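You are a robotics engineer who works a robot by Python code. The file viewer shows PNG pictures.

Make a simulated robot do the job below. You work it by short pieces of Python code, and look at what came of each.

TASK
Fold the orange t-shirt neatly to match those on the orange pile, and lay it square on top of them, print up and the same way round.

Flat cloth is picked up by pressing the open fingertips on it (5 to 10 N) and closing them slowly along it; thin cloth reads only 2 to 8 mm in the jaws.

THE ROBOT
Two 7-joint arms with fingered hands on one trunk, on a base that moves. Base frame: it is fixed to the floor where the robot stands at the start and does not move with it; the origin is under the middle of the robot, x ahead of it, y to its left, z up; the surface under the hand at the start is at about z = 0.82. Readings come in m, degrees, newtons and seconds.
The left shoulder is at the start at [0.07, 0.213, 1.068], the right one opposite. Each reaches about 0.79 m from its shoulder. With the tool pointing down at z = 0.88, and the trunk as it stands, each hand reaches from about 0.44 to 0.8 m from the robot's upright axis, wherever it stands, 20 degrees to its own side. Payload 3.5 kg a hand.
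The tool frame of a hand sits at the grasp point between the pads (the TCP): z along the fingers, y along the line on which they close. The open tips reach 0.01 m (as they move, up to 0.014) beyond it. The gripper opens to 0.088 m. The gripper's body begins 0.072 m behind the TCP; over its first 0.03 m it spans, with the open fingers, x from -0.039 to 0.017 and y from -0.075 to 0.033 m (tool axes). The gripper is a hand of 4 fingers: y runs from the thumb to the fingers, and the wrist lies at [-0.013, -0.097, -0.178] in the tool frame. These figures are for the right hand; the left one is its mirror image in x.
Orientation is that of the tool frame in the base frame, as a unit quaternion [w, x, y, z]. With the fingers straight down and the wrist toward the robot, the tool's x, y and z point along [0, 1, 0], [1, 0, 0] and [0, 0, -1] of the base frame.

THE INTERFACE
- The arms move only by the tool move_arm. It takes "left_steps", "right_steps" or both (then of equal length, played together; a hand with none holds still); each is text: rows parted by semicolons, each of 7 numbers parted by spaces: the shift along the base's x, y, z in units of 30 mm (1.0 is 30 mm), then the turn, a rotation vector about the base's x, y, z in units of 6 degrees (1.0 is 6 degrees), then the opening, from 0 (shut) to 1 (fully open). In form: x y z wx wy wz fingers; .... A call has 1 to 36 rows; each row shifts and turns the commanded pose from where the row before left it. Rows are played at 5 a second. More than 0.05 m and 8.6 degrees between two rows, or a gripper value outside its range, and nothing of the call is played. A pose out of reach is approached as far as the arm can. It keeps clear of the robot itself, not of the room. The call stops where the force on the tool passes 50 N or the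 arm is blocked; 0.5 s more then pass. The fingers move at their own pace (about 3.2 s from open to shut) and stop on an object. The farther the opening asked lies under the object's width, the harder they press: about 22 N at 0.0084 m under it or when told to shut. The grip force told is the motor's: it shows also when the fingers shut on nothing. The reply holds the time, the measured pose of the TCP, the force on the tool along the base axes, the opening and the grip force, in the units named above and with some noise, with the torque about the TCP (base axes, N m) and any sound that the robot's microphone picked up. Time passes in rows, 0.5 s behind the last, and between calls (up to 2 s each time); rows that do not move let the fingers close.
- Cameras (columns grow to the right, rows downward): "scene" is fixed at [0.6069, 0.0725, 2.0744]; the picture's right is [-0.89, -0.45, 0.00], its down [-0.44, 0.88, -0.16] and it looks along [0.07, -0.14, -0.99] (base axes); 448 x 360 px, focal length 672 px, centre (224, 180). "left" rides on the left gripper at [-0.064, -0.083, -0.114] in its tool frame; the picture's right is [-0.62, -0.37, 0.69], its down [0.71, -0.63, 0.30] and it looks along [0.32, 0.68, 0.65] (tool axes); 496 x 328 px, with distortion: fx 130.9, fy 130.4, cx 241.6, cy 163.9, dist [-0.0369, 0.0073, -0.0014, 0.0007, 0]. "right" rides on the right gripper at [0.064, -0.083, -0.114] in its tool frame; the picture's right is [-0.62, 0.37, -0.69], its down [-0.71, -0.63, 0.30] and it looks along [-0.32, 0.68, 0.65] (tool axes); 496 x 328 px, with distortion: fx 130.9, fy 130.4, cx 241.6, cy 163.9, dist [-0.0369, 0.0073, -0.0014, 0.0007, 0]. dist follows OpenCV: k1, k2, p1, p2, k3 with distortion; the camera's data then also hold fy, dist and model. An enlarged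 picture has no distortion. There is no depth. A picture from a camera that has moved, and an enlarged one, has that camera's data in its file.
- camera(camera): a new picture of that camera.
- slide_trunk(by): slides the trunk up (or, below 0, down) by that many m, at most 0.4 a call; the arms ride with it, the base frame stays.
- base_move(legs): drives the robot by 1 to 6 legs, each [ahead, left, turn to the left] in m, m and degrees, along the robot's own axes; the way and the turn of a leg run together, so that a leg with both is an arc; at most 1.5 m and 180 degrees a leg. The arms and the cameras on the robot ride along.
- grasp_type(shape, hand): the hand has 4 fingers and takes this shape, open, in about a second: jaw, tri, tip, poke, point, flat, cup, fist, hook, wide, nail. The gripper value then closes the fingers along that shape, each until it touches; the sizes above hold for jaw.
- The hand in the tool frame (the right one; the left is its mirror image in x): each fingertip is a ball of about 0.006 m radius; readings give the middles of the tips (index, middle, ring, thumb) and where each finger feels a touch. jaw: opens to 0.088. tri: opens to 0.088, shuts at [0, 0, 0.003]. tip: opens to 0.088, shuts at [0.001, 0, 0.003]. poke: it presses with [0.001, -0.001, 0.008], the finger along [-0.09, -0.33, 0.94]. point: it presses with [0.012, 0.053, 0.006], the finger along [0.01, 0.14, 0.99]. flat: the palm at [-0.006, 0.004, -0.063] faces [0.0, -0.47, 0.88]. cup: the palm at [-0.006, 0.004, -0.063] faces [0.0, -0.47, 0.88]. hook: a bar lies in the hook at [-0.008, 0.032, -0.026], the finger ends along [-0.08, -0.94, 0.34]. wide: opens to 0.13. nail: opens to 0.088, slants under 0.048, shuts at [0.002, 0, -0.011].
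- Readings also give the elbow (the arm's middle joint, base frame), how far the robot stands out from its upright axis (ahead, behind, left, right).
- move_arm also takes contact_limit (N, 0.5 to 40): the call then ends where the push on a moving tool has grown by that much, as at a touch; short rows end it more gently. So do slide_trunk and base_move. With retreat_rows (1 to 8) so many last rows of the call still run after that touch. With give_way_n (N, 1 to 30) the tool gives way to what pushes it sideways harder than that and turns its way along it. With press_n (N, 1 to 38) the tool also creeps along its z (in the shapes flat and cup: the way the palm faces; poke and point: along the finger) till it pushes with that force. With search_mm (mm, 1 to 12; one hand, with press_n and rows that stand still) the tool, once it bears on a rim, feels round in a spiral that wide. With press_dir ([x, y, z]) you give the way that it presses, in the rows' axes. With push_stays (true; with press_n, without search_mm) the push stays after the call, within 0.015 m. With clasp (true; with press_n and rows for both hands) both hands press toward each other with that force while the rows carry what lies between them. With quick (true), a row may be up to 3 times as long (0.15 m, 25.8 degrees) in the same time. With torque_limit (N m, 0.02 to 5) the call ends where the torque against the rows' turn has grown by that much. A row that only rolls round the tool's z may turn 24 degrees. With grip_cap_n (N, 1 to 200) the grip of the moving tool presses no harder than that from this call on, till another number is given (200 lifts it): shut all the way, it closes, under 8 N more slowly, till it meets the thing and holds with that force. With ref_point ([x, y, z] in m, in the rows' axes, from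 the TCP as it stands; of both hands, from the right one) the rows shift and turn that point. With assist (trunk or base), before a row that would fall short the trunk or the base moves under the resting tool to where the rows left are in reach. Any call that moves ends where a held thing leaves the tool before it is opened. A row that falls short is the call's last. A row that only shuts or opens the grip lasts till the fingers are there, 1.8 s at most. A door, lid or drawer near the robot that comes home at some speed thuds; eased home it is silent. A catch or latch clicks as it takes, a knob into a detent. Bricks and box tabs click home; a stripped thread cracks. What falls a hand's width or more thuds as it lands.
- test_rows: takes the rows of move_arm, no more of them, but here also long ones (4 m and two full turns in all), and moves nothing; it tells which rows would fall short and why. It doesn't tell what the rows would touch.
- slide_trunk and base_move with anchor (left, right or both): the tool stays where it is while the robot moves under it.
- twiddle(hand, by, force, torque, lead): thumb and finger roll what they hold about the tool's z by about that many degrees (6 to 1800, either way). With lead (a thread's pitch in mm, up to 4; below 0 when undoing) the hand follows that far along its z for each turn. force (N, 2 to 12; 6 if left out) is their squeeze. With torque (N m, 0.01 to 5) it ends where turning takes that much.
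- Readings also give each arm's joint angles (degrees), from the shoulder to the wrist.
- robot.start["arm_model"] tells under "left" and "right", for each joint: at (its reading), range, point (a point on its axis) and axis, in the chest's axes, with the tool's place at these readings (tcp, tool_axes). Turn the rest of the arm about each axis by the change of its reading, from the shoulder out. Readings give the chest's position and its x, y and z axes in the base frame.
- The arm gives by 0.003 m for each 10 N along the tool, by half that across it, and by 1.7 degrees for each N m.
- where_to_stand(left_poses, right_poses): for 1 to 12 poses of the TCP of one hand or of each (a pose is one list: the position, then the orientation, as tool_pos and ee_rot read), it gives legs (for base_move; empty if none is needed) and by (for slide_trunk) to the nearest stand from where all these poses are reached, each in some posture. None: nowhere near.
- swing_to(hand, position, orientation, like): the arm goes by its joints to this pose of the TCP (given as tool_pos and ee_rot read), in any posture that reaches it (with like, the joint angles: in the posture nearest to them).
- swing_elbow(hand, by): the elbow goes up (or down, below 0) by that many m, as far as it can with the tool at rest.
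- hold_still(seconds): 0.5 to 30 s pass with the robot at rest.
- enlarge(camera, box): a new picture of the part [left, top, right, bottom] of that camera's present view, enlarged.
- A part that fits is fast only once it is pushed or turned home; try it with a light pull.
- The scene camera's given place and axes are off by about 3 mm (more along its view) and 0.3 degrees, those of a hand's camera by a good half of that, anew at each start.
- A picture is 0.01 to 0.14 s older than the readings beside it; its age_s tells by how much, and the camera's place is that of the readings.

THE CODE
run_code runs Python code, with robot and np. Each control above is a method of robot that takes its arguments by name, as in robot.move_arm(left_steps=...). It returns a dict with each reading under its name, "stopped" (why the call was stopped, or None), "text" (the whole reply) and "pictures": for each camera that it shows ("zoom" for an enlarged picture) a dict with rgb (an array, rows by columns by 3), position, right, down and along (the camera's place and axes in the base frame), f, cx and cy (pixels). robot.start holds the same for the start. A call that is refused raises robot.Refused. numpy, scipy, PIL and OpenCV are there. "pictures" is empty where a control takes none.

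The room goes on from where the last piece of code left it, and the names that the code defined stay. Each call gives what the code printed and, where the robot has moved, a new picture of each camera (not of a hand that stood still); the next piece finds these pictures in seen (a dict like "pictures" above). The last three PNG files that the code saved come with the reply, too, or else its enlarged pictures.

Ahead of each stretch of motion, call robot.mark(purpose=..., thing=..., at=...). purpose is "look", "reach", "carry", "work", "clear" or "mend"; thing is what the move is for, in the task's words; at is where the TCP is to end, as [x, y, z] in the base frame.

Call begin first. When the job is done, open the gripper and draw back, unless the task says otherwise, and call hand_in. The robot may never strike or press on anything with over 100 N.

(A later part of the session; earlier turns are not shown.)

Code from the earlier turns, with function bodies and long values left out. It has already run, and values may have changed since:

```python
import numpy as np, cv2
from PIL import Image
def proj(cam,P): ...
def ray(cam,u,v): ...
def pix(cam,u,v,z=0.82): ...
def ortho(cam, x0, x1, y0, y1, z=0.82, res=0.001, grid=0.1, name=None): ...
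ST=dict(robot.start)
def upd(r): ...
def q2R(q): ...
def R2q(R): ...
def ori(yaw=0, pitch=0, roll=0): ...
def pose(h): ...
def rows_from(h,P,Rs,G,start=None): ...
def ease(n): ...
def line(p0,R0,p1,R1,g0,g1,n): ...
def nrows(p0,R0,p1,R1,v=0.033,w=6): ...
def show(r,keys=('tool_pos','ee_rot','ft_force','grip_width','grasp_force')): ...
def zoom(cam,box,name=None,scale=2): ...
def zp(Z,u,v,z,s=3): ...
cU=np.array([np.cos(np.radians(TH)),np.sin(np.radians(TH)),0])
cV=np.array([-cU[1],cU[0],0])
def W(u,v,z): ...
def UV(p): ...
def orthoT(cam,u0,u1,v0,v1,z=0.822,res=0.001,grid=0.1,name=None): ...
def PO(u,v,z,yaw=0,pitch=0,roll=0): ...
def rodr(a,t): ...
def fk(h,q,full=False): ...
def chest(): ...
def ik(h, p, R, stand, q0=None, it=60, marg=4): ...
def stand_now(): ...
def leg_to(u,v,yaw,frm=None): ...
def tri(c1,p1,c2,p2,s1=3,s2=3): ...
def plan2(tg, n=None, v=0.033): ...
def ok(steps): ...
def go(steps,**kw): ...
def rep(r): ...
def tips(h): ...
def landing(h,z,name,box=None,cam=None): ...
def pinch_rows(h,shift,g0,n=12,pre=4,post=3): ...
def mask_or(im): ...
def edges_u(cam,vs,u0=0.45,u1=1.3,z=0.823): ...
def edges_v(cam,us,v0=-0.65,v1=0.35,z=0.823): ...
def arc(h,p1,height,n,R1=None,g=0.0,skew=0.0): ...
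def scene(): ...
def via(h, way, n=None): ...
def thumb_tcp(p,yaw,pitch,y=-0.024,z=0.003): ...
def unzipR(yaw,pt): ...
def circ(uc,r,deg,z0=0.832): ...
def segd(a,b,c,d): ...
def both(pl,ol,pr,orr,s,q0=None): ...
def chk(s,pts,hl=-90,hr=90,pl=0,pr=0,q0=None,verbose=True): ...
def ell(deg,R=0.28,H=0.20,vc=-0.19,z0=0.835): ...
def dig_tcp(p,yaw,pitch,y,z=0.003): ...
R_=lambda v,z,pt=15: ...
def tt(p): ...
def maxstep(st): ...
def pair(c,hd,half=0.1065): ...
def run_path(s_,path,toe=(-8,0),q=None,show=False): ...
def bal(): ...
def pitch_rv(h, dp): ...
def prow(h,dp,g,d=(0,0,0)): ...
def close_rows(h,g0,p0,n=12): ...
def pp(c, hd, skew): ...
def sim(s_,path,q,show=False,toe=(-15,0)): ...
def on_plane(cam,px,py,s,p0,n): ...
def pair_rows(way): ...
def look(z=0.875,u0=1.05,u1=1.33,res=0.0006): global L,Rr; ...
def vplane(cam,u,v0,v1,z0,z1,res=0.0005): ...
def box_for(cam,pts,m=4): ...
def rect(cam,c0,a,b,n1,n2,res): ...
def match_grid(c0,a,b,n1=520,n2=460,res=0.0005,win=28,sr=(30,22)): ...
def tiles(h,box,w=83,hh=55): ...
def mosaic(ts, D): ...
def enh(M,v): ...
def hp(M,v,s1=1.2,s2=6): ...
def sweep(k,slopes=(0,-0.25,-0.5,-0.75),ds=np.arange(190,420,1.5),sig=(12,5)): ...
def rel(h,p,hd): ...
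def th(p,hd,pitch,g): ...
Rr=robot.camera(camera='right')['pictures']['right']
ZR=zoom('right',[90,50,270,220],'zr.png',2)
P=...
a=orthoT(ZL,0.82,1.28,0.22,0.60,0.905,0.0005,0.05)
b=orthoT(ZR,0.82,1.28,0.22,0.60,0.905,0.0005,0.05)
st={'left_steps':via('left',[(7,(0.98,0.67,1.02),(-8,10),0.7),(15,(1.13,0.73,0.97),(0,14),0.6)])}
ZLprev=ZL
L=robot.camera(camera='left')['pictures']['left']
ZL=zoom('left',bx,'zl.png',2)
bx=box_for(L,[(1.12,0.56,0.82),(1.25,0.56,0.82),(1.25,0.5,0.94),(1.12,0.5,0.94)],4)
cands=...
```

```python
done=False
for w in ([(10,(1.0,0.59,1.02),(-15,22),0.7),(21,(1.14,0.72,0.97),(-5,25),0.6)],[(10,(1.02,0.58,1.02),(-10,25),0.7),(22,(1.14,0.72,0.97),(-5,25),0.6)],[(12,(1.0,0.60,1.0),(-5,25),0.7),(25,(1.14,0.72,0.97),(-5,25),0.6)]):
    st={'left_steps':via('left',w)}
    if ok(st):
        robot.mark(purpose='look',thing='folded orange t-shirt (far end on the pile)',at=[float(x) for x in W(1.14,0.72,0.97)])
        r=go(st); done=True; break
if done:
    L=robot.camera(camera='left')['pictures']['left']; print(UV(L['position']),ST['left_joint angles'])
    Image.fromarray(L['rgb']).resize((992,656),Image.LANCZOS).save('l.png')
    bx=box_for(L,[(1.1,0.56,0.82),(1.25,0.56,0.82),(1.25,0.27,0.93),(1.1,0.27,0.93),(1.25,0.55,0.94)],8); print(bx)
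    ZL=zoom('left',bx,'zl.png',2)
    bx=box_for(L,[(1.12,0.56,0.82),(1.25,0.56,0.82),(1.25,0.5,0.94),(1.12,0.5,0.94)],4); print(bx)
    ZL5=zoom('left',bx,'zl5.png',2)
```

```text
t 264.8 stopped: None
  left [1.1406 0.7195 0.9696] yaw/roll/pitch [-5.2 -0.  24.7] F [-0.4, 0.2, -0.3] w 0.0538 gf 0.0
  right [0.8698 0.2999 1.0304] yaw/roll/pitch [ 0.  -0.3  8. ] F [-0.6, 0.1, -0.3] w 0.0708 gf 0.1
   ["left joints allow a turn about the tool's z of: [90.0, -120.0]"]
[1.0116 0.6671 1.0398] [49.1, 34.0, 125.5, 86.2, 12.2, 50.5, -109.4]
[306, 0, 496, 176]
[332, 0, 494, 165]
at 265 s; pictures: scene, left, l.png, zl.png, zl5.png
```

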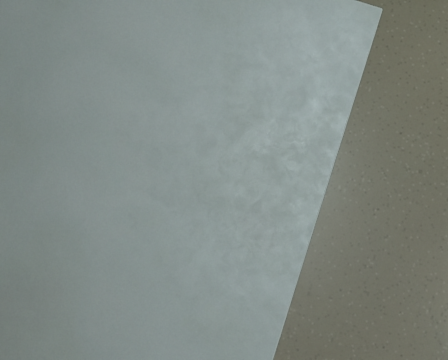

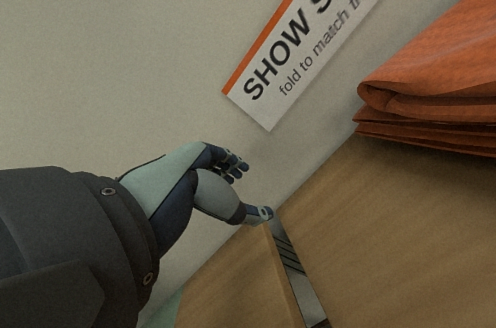

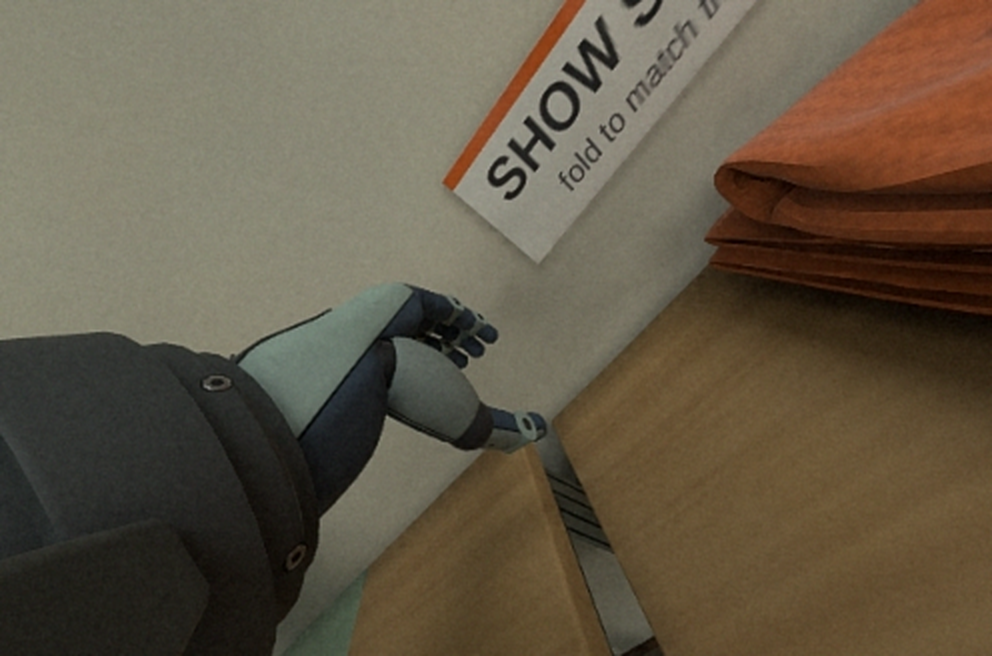

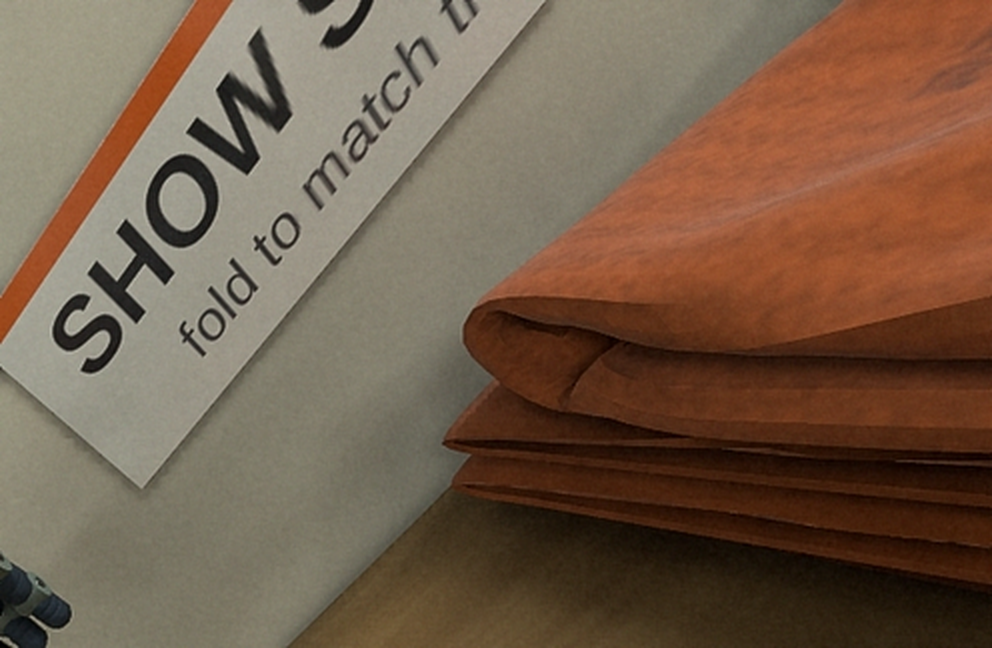

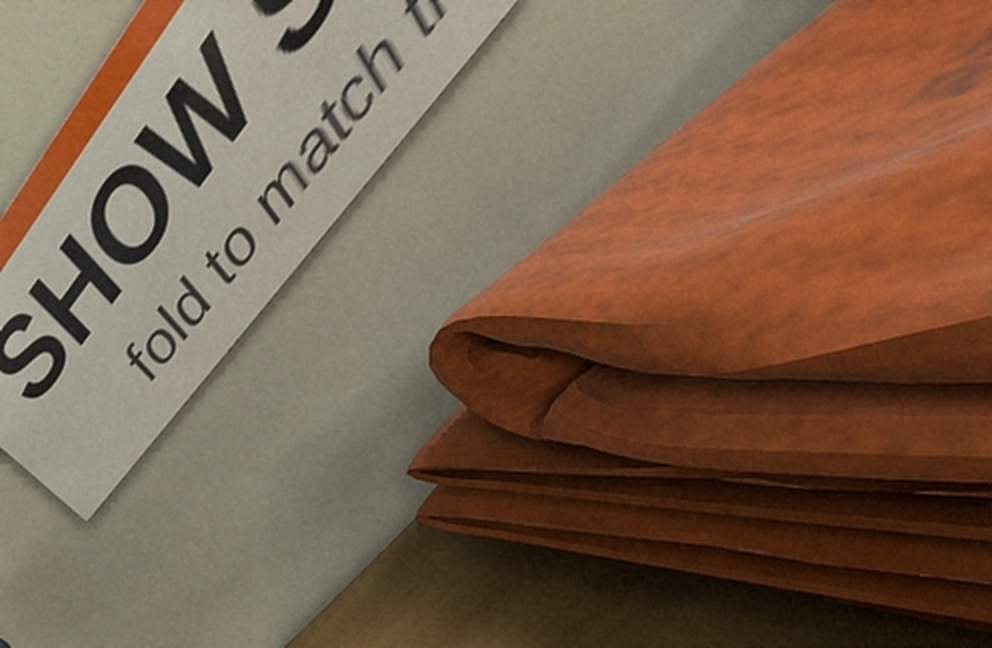

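```python
def uplane(cam,v,u0,u1,z0,z1,res=0.0002):
    us=np.arange(u1,u0,-res); zs=np.arange(z1,z0,-res); Zg,U=np.meshgrid(zs,us,indexing='ij')
    P=U[...,None]*np.array(cU)+v*np.array(cV)[None,None,:]+Zg[...,None]*np.array([0,0,1.])
    uv=np.nan_to_num(proj(cam,P),nan=-1e4).astype(np.float32)
    im=np.clip(cv2.remap(cam['rgb'],uv[...,0],uv[...,1],cv2.INTER_CUBIC)*1.5,0,255).astype(np.uint8)
    for u in np.arange(np.ceil(u0*50)/50,u1,0.02):
        c=int((u1-u)/res); cv2.line(im,(c,0),(c,im.shape[0]),(200,200,200),1); cv2.putText(im,f'{u:.2f}',(c+2,12),0,.45,(255,255,0),1)
    for z in np.arange(np.ceil(z0*50)/50,z1,0.02):
        r_=int((z1-z)/res); cv2.line(im,(0,r_),(im.shape[1],r_),(200,200,200),1); cv2.putText(im,f'{z:.2f}',(2,r_-2),0,.45,(255,255,0),1)
    return im
Image.fromarray(uplane(ZL,0.542,1.05,1.27,0.80,0.96)).save('o1.png')
print('far L crest',tri(ZL,(487,297),ZLprev,(194,357),2,2))
```

```text
far L crest (array([1.1856, 0.5303, 0.9255]), 0.0016)
at 265 s; pictures: o1.png
```

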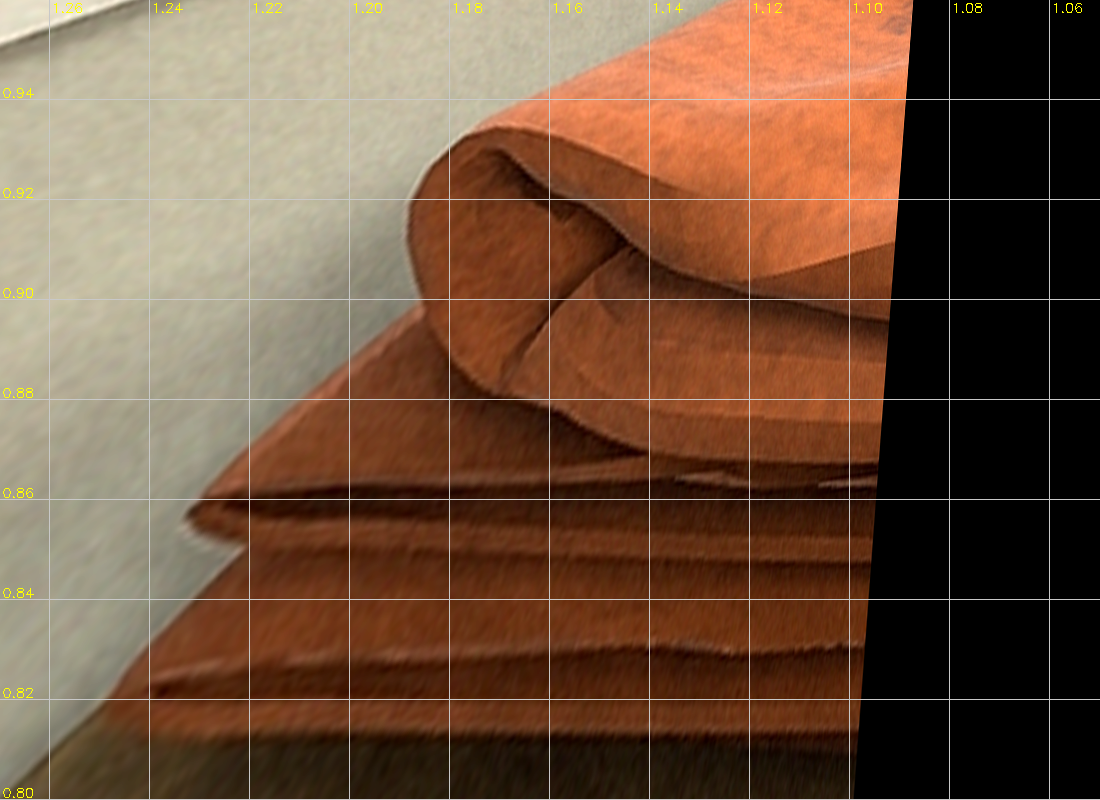

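```python
tg=dig_tcp((1.178,0.512,0.948),-20,8,0.022); print(tg)
st={'left_steps':via('left',[(5,(1.15,0.62,0.972),(-13,16),0.45),(11,tg,(-20,8),0.35)])}
dn='; '.join(['0 0 -0.2 0 0 0 0.35']*3+['0.01 0.001 -0.12 0 0 0 0.35']*8)
print(robot.test_rows(left_steps=st['left_steps']+'; '+dn)['text'])
```

```text
(np.float64(1.1571356130625277), np.float64(0.5195940158014525), np.float64(0.9479089959851033))
every row is in reach
left fingertips at the last pose, as now bent (base frame): [[1.102, 0.67, 0.902], [1.105, 0.683, 0.903], [1.108, 0.697, 0.906], [1.04, 0.687, 0.893]]
at 265 s; pictures: scene
```

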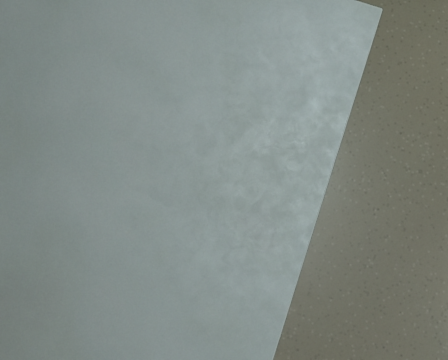

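```python
robot.mark(purpose='work',thing='folded orange t-shirt (pat the fold flat)',at=[float(x) for x in W(1.16,0.52,0.902)])
r=go(st)
r=go({'left_steps':dn},contact_limit=4)
print([UV(t).round(4) for t in tips('left')])
ZL=zoom('left',[190,90,360,260],'zl.png',2); ZR=zoom('right',[130,40,260,160],'zr.png',2)
```

```text
t 268.0 stopped: None
  left [1.157  0.5193 0.9471] yaw/roll/pitch [-19.9   0.2   8.3] F [-0.5, 0.4, -0.2] w 0.0326 gf 0.0
  right [0.8697 0.2993 1.0302] yaw/roll/pitch [ 0.  -0.3  8. ] F [-0.8, 0.0, -0.2] w 0.0708 gf 0.2
   ["left joints allow a turn about the tool's z of: [10.0, -30.0]"]
t 270.8 stopped: None
  left [1.1585 0.5191 0.9013] yaw/roll/pitch [-19.9   0.1   8.2] F [-0.5, -0.1, 0.9] w 0.0326 gf 0.0
  right [0.8694 0.2993 1.0307] yaw/roll/pitch [ 0.1 -0.3  8.1] F [-0.9, 0.0, -0.3] w 0.0708 gf 0.0
   ["left joints allow a turn about the tool's z of: [0.0, -10.0]"]
[array([1.1779, 0.5069, 0.9019]), array([1.1823, 0.5208, 0.9021]), array([1.1865, 0.5335, 0.9045]), array([1.138 , 0.5261, 0.8961])]
at 272 s; pictures: scene, left, zl.png, zr.png
```

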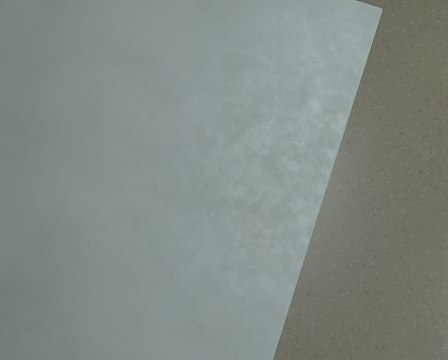

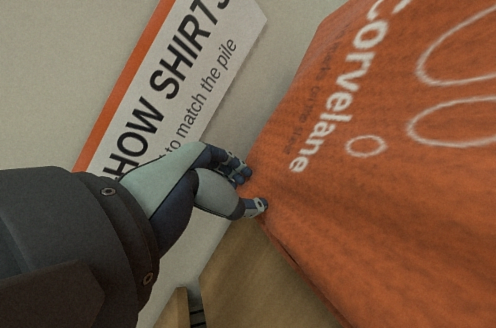

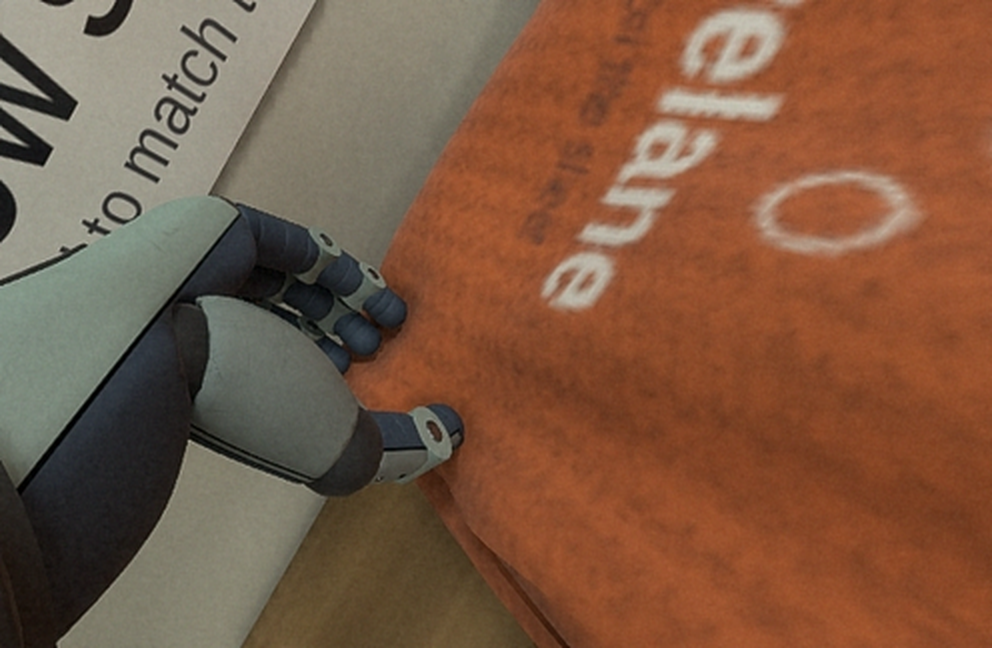

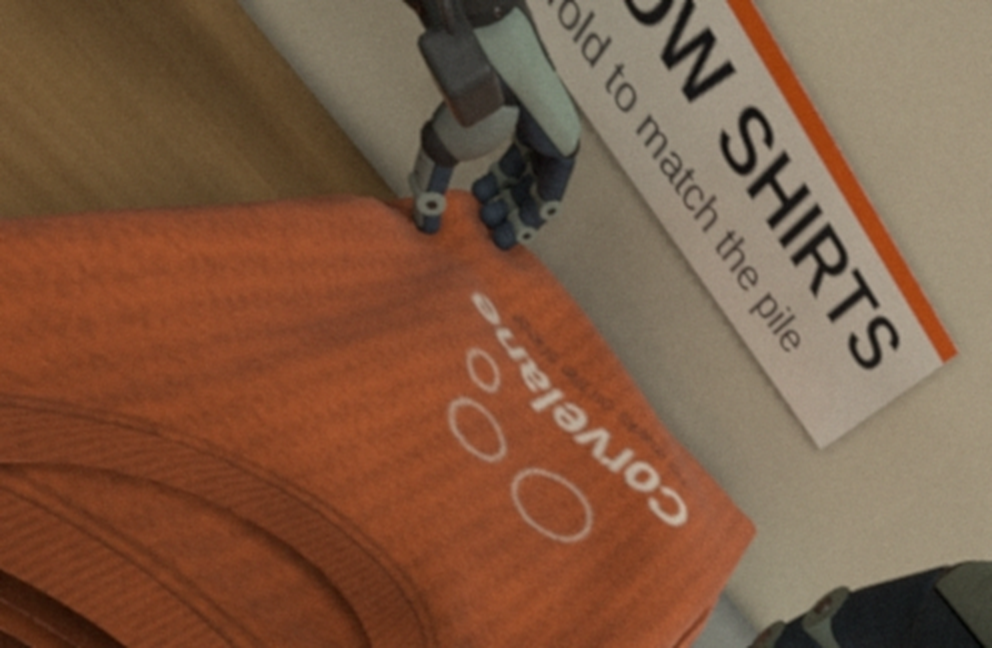

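```python
r=go({'left_steps':'; '.join(['0 0 -0.08 0 0 0 0.35']*7)},contact_limit=4)
pl=UV(pose('left')[0])
st={'left_steps':via('left',[(5,(pl[0]-0.002,pl[1],0.945),(-20,9),0.35),(11,(1.06,0.54,1.05),(-20,12),0.6),(21,(0.90,0.56,1.10),(-18,5),1.0)])}
print(maxstep(st))
robot.mark(purpose='clear',thing='folded orange t-shirt',at=[float(x) for x in W(0.90,0.56,1.10)])
if ok(st): r=go(st)
L=robot.camera(camera='left')['pictures']['left']; Rr=robot.camera(camera='right')['pictures']['right']
bx=box_for(L,[(0.84,0.56,0.82),(0.84,0.26,0.82),(1.24,0.56,0.93),(1.24,0.26,0.93),(0.85,0.26,0.92)],8)
ZL=zoom('left',bx,'zl.png',2); ZR=zoom('right',[90,50,270,220],'zr.png',2)
a=orthoT(ZL,0.82,1.28,0.22,0.60,0.90,0.0005,0.05); b=orthoT(ZR,0.82,1.28,0.22,0.60,0.90,0.0005,0.05)
Image.fromarray(np.hstack([a,b])).save('o1.png')
```

```text
t 272.2 stopped: None
  left [1.1584 0.5202 0.8992] yaw/roll/pitch [-19.8   0.    8.3] F [-0.2, 0.4, 1.4] w 0.0329 gf 0.1
  right [0.8696 0.2994 1.0306] yaw/roll/pitch [ 0.1 -0.3  8.1] F [-0.7, 0.1, -0.2] w 0.0708 gf 0.1
   ['left hand out of reach, approached as far as the arm can: row 2 (row 2: joint 3 at its end (1 is at the shoulder); short by 0.004 m and 0.0 degrees)', "left joints allow a turn about the tool's z of: [0.0, -10.0]"]
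{'left_steps': (21, np.float64(0.0295), np.float64(1.08))}
t 277.5 stopped: None
  left [0.8989 0.5602 1.0997] yaw/roll/pitch [-17.9   0.1   5. ] F [-0.4, 0.3, -0.3] w 0.0859 gf 0.1
  right [0.8697 0.2994 1.0305] yaw/roll/pitch [ 0.  -0.3  8. ] F [-0.9, 0.1, -0.1] w 0.0708 gf 0.1
   ["left joints allow a turn about the tool's z of: [180.0, -50.0]"]
at 278 s; pictures: scene, left, zl.png, zr.png, o1.png
```

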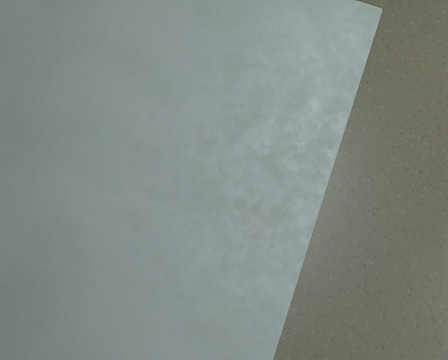

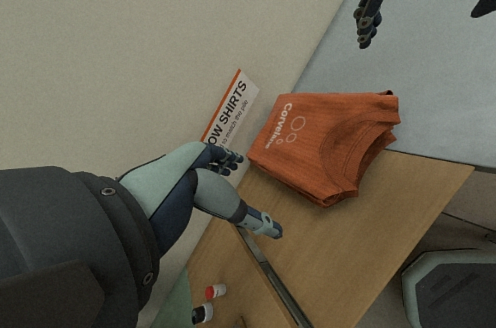

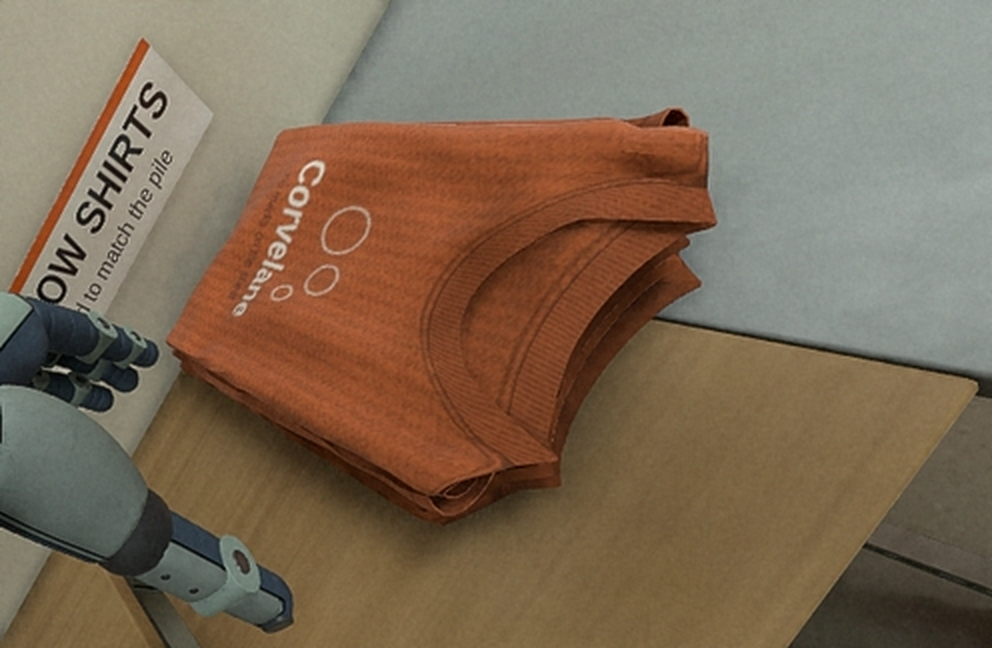

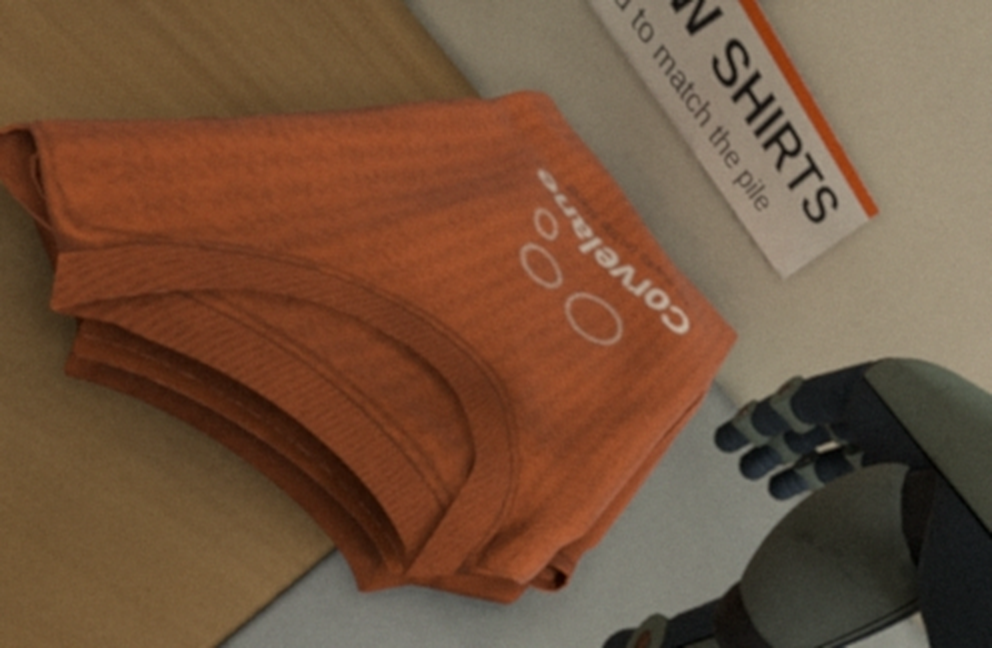

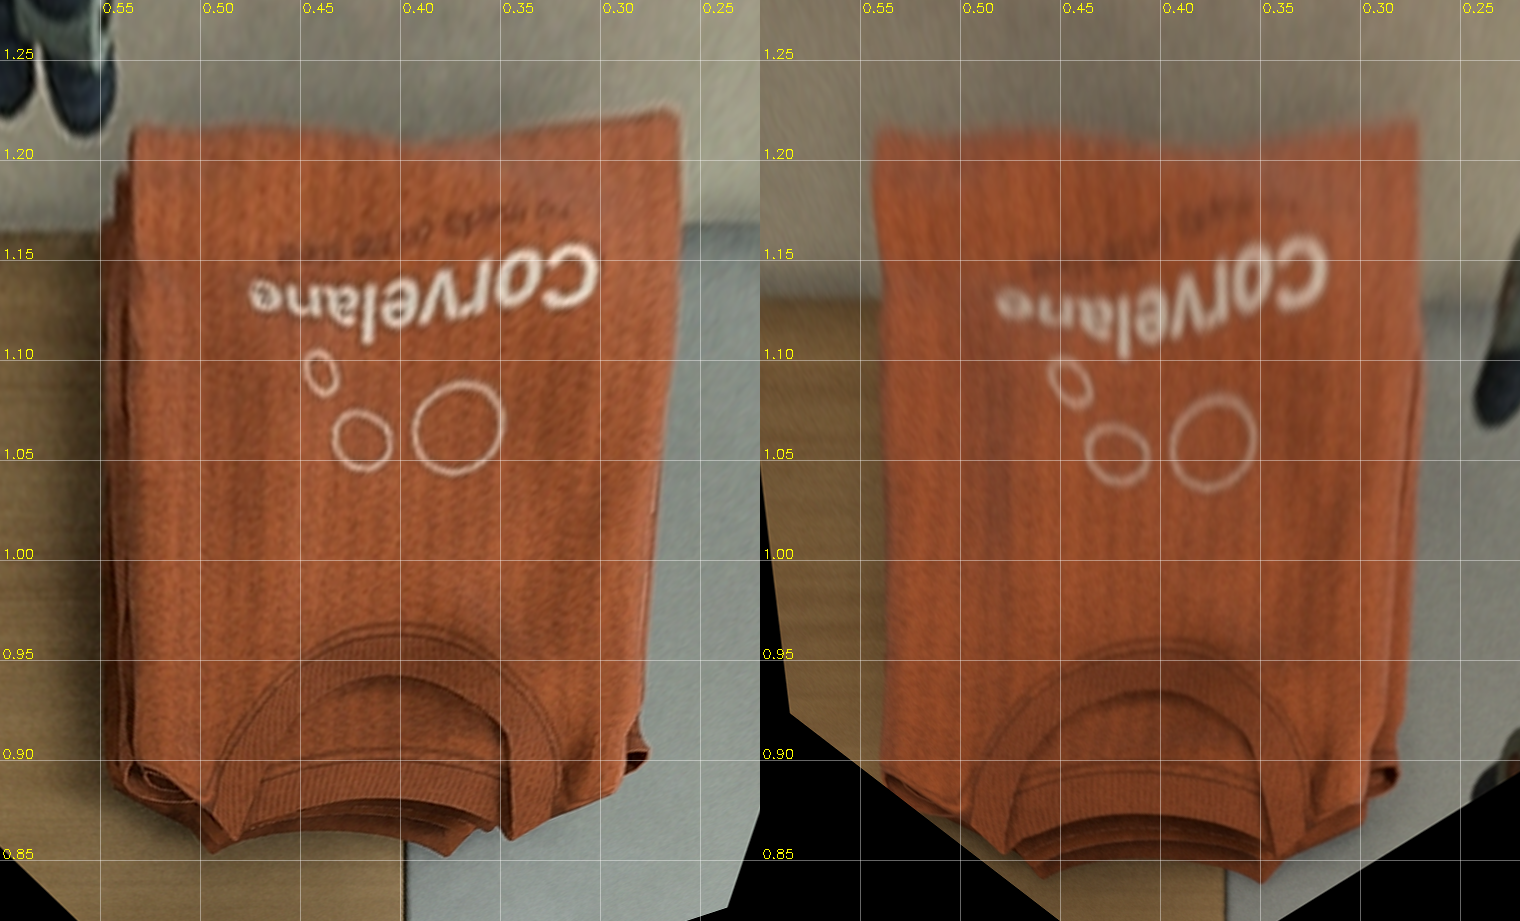

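```python
st={'right_steps':via('right',[(7,(0.84,0.27,1.10),(0,5),1.0)])}
robot.mark(purpose='clear',thing='folded orange t-shirt',at=[float(x) for x in W(0.84,0.27,1.10)])
if ok(st): r=go(st)
L=robot.camera(camera='left')['pictures']['left']; Rr=robot.camera(camera='right')['pictures']['right']
pts=[(0.84,0.56,0.82),(0.84,0.26,0.82),(1.24,0.56,0.93),(1.24,0.26,0.93),(0.85,0.26,0.92),(0.85,0.56,0.92)]
ZL=zoom('left',box_for(L,pts,6),'zl.png',2); ZR=zoom('right',box_for(Rr,pts,6),'zr.png',2)
a=orthoT(ZL,0.82,1.28,0.22,0.60,0.90,0.0005,0.05); b=orthoT(ZR,0.82,1.28,0.22,0.60,0.90,0.0005,0.05)
Image.fromarray(np.hstack([a,b])).save('o1.png')
```

```text
t 279.3 stopped: None
  left [0.8989 0.5602 1.0996] yaw/roll/pitch [-17.9   0.1   5. ] F [0.1, 0.1, 0.0] w 0.0859 gf 0.1
  right [0.8396 0.2705 1.0995] yaw/roll/pitch [0.1 0.2 5.3] F [-0.6, -0.1, -0.1] w 0.0876 gf 0.0
   ["right joints allow a turn about the tool's z of: [240.0, -110.0]"]
at 279 s; pictures: scene, right, zl.png, zr.png, o1.png
```

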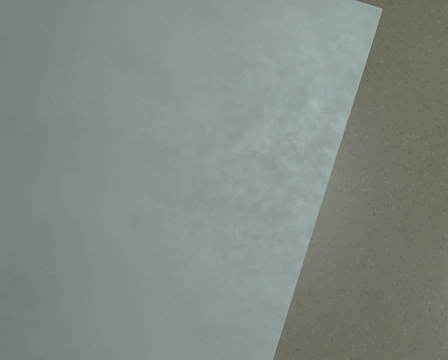

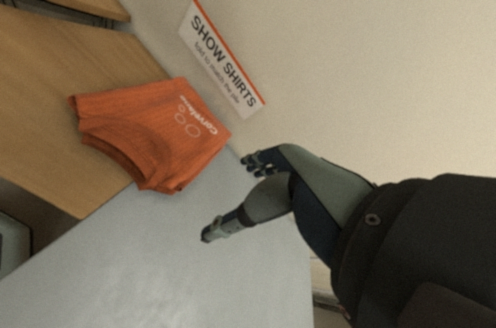

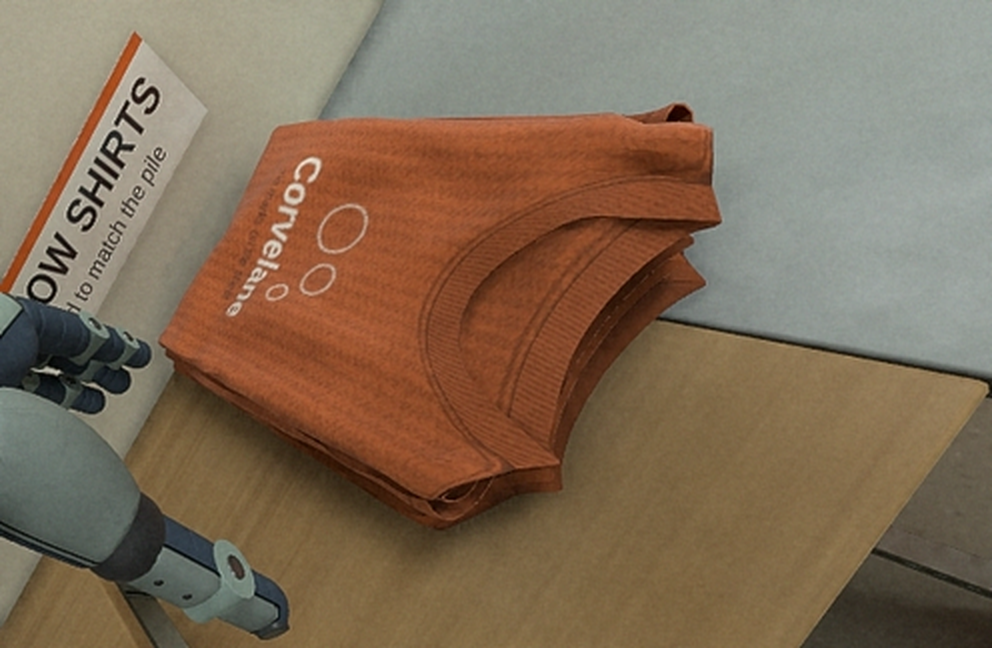

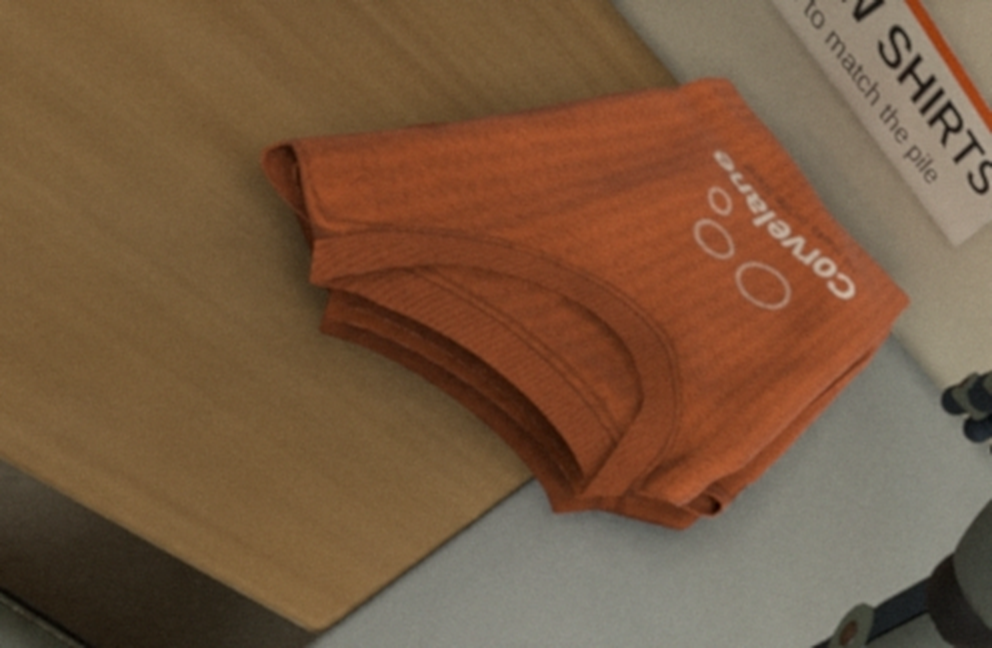

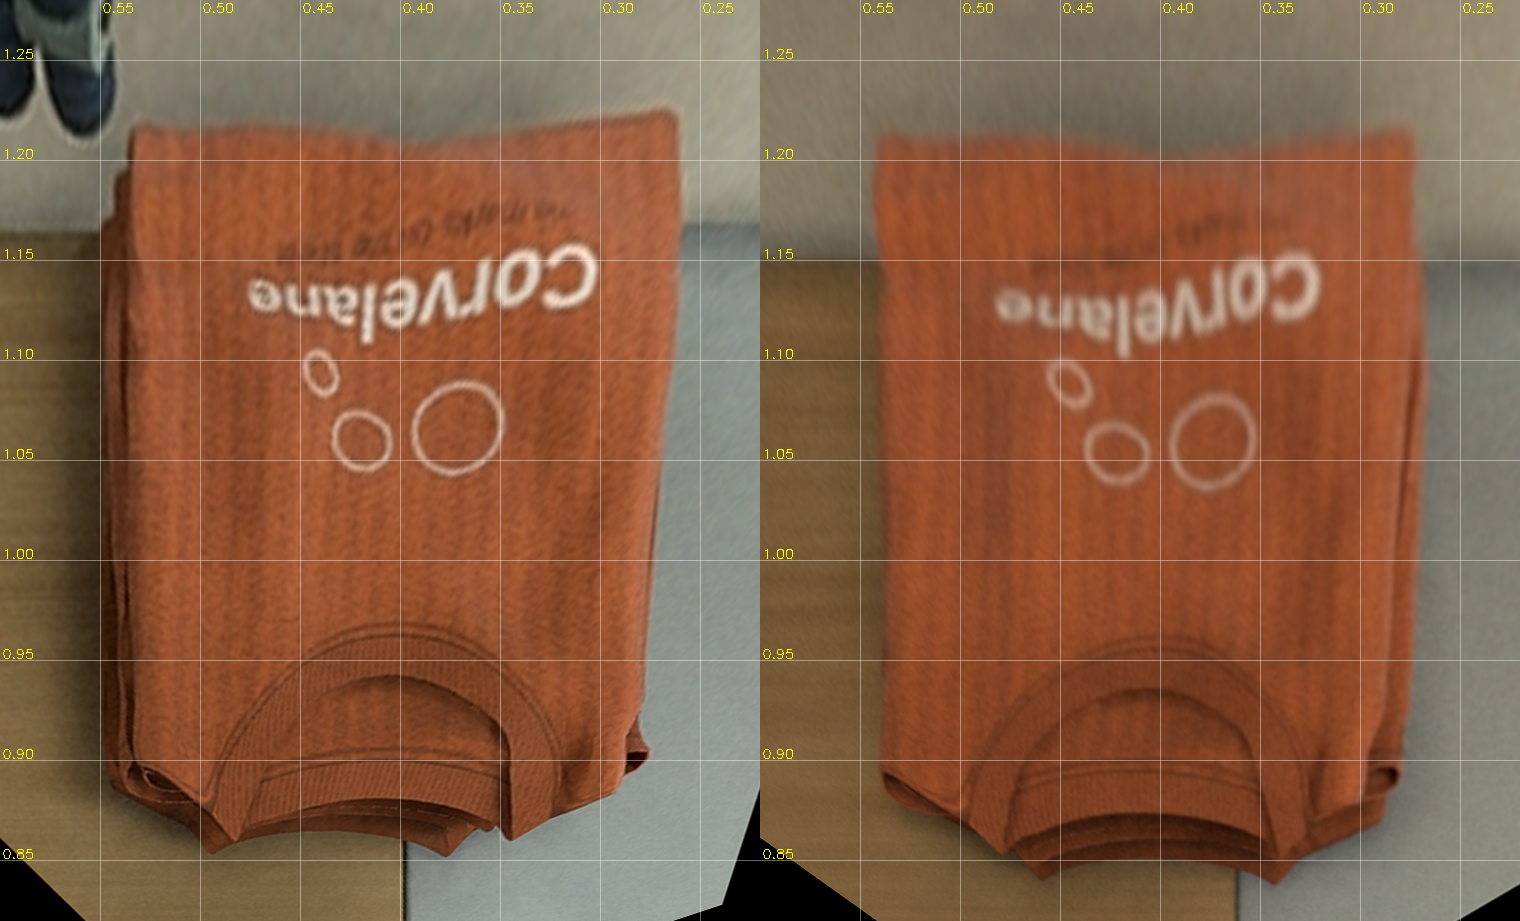

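Request:
hand_in()

```text
Handed in.
```

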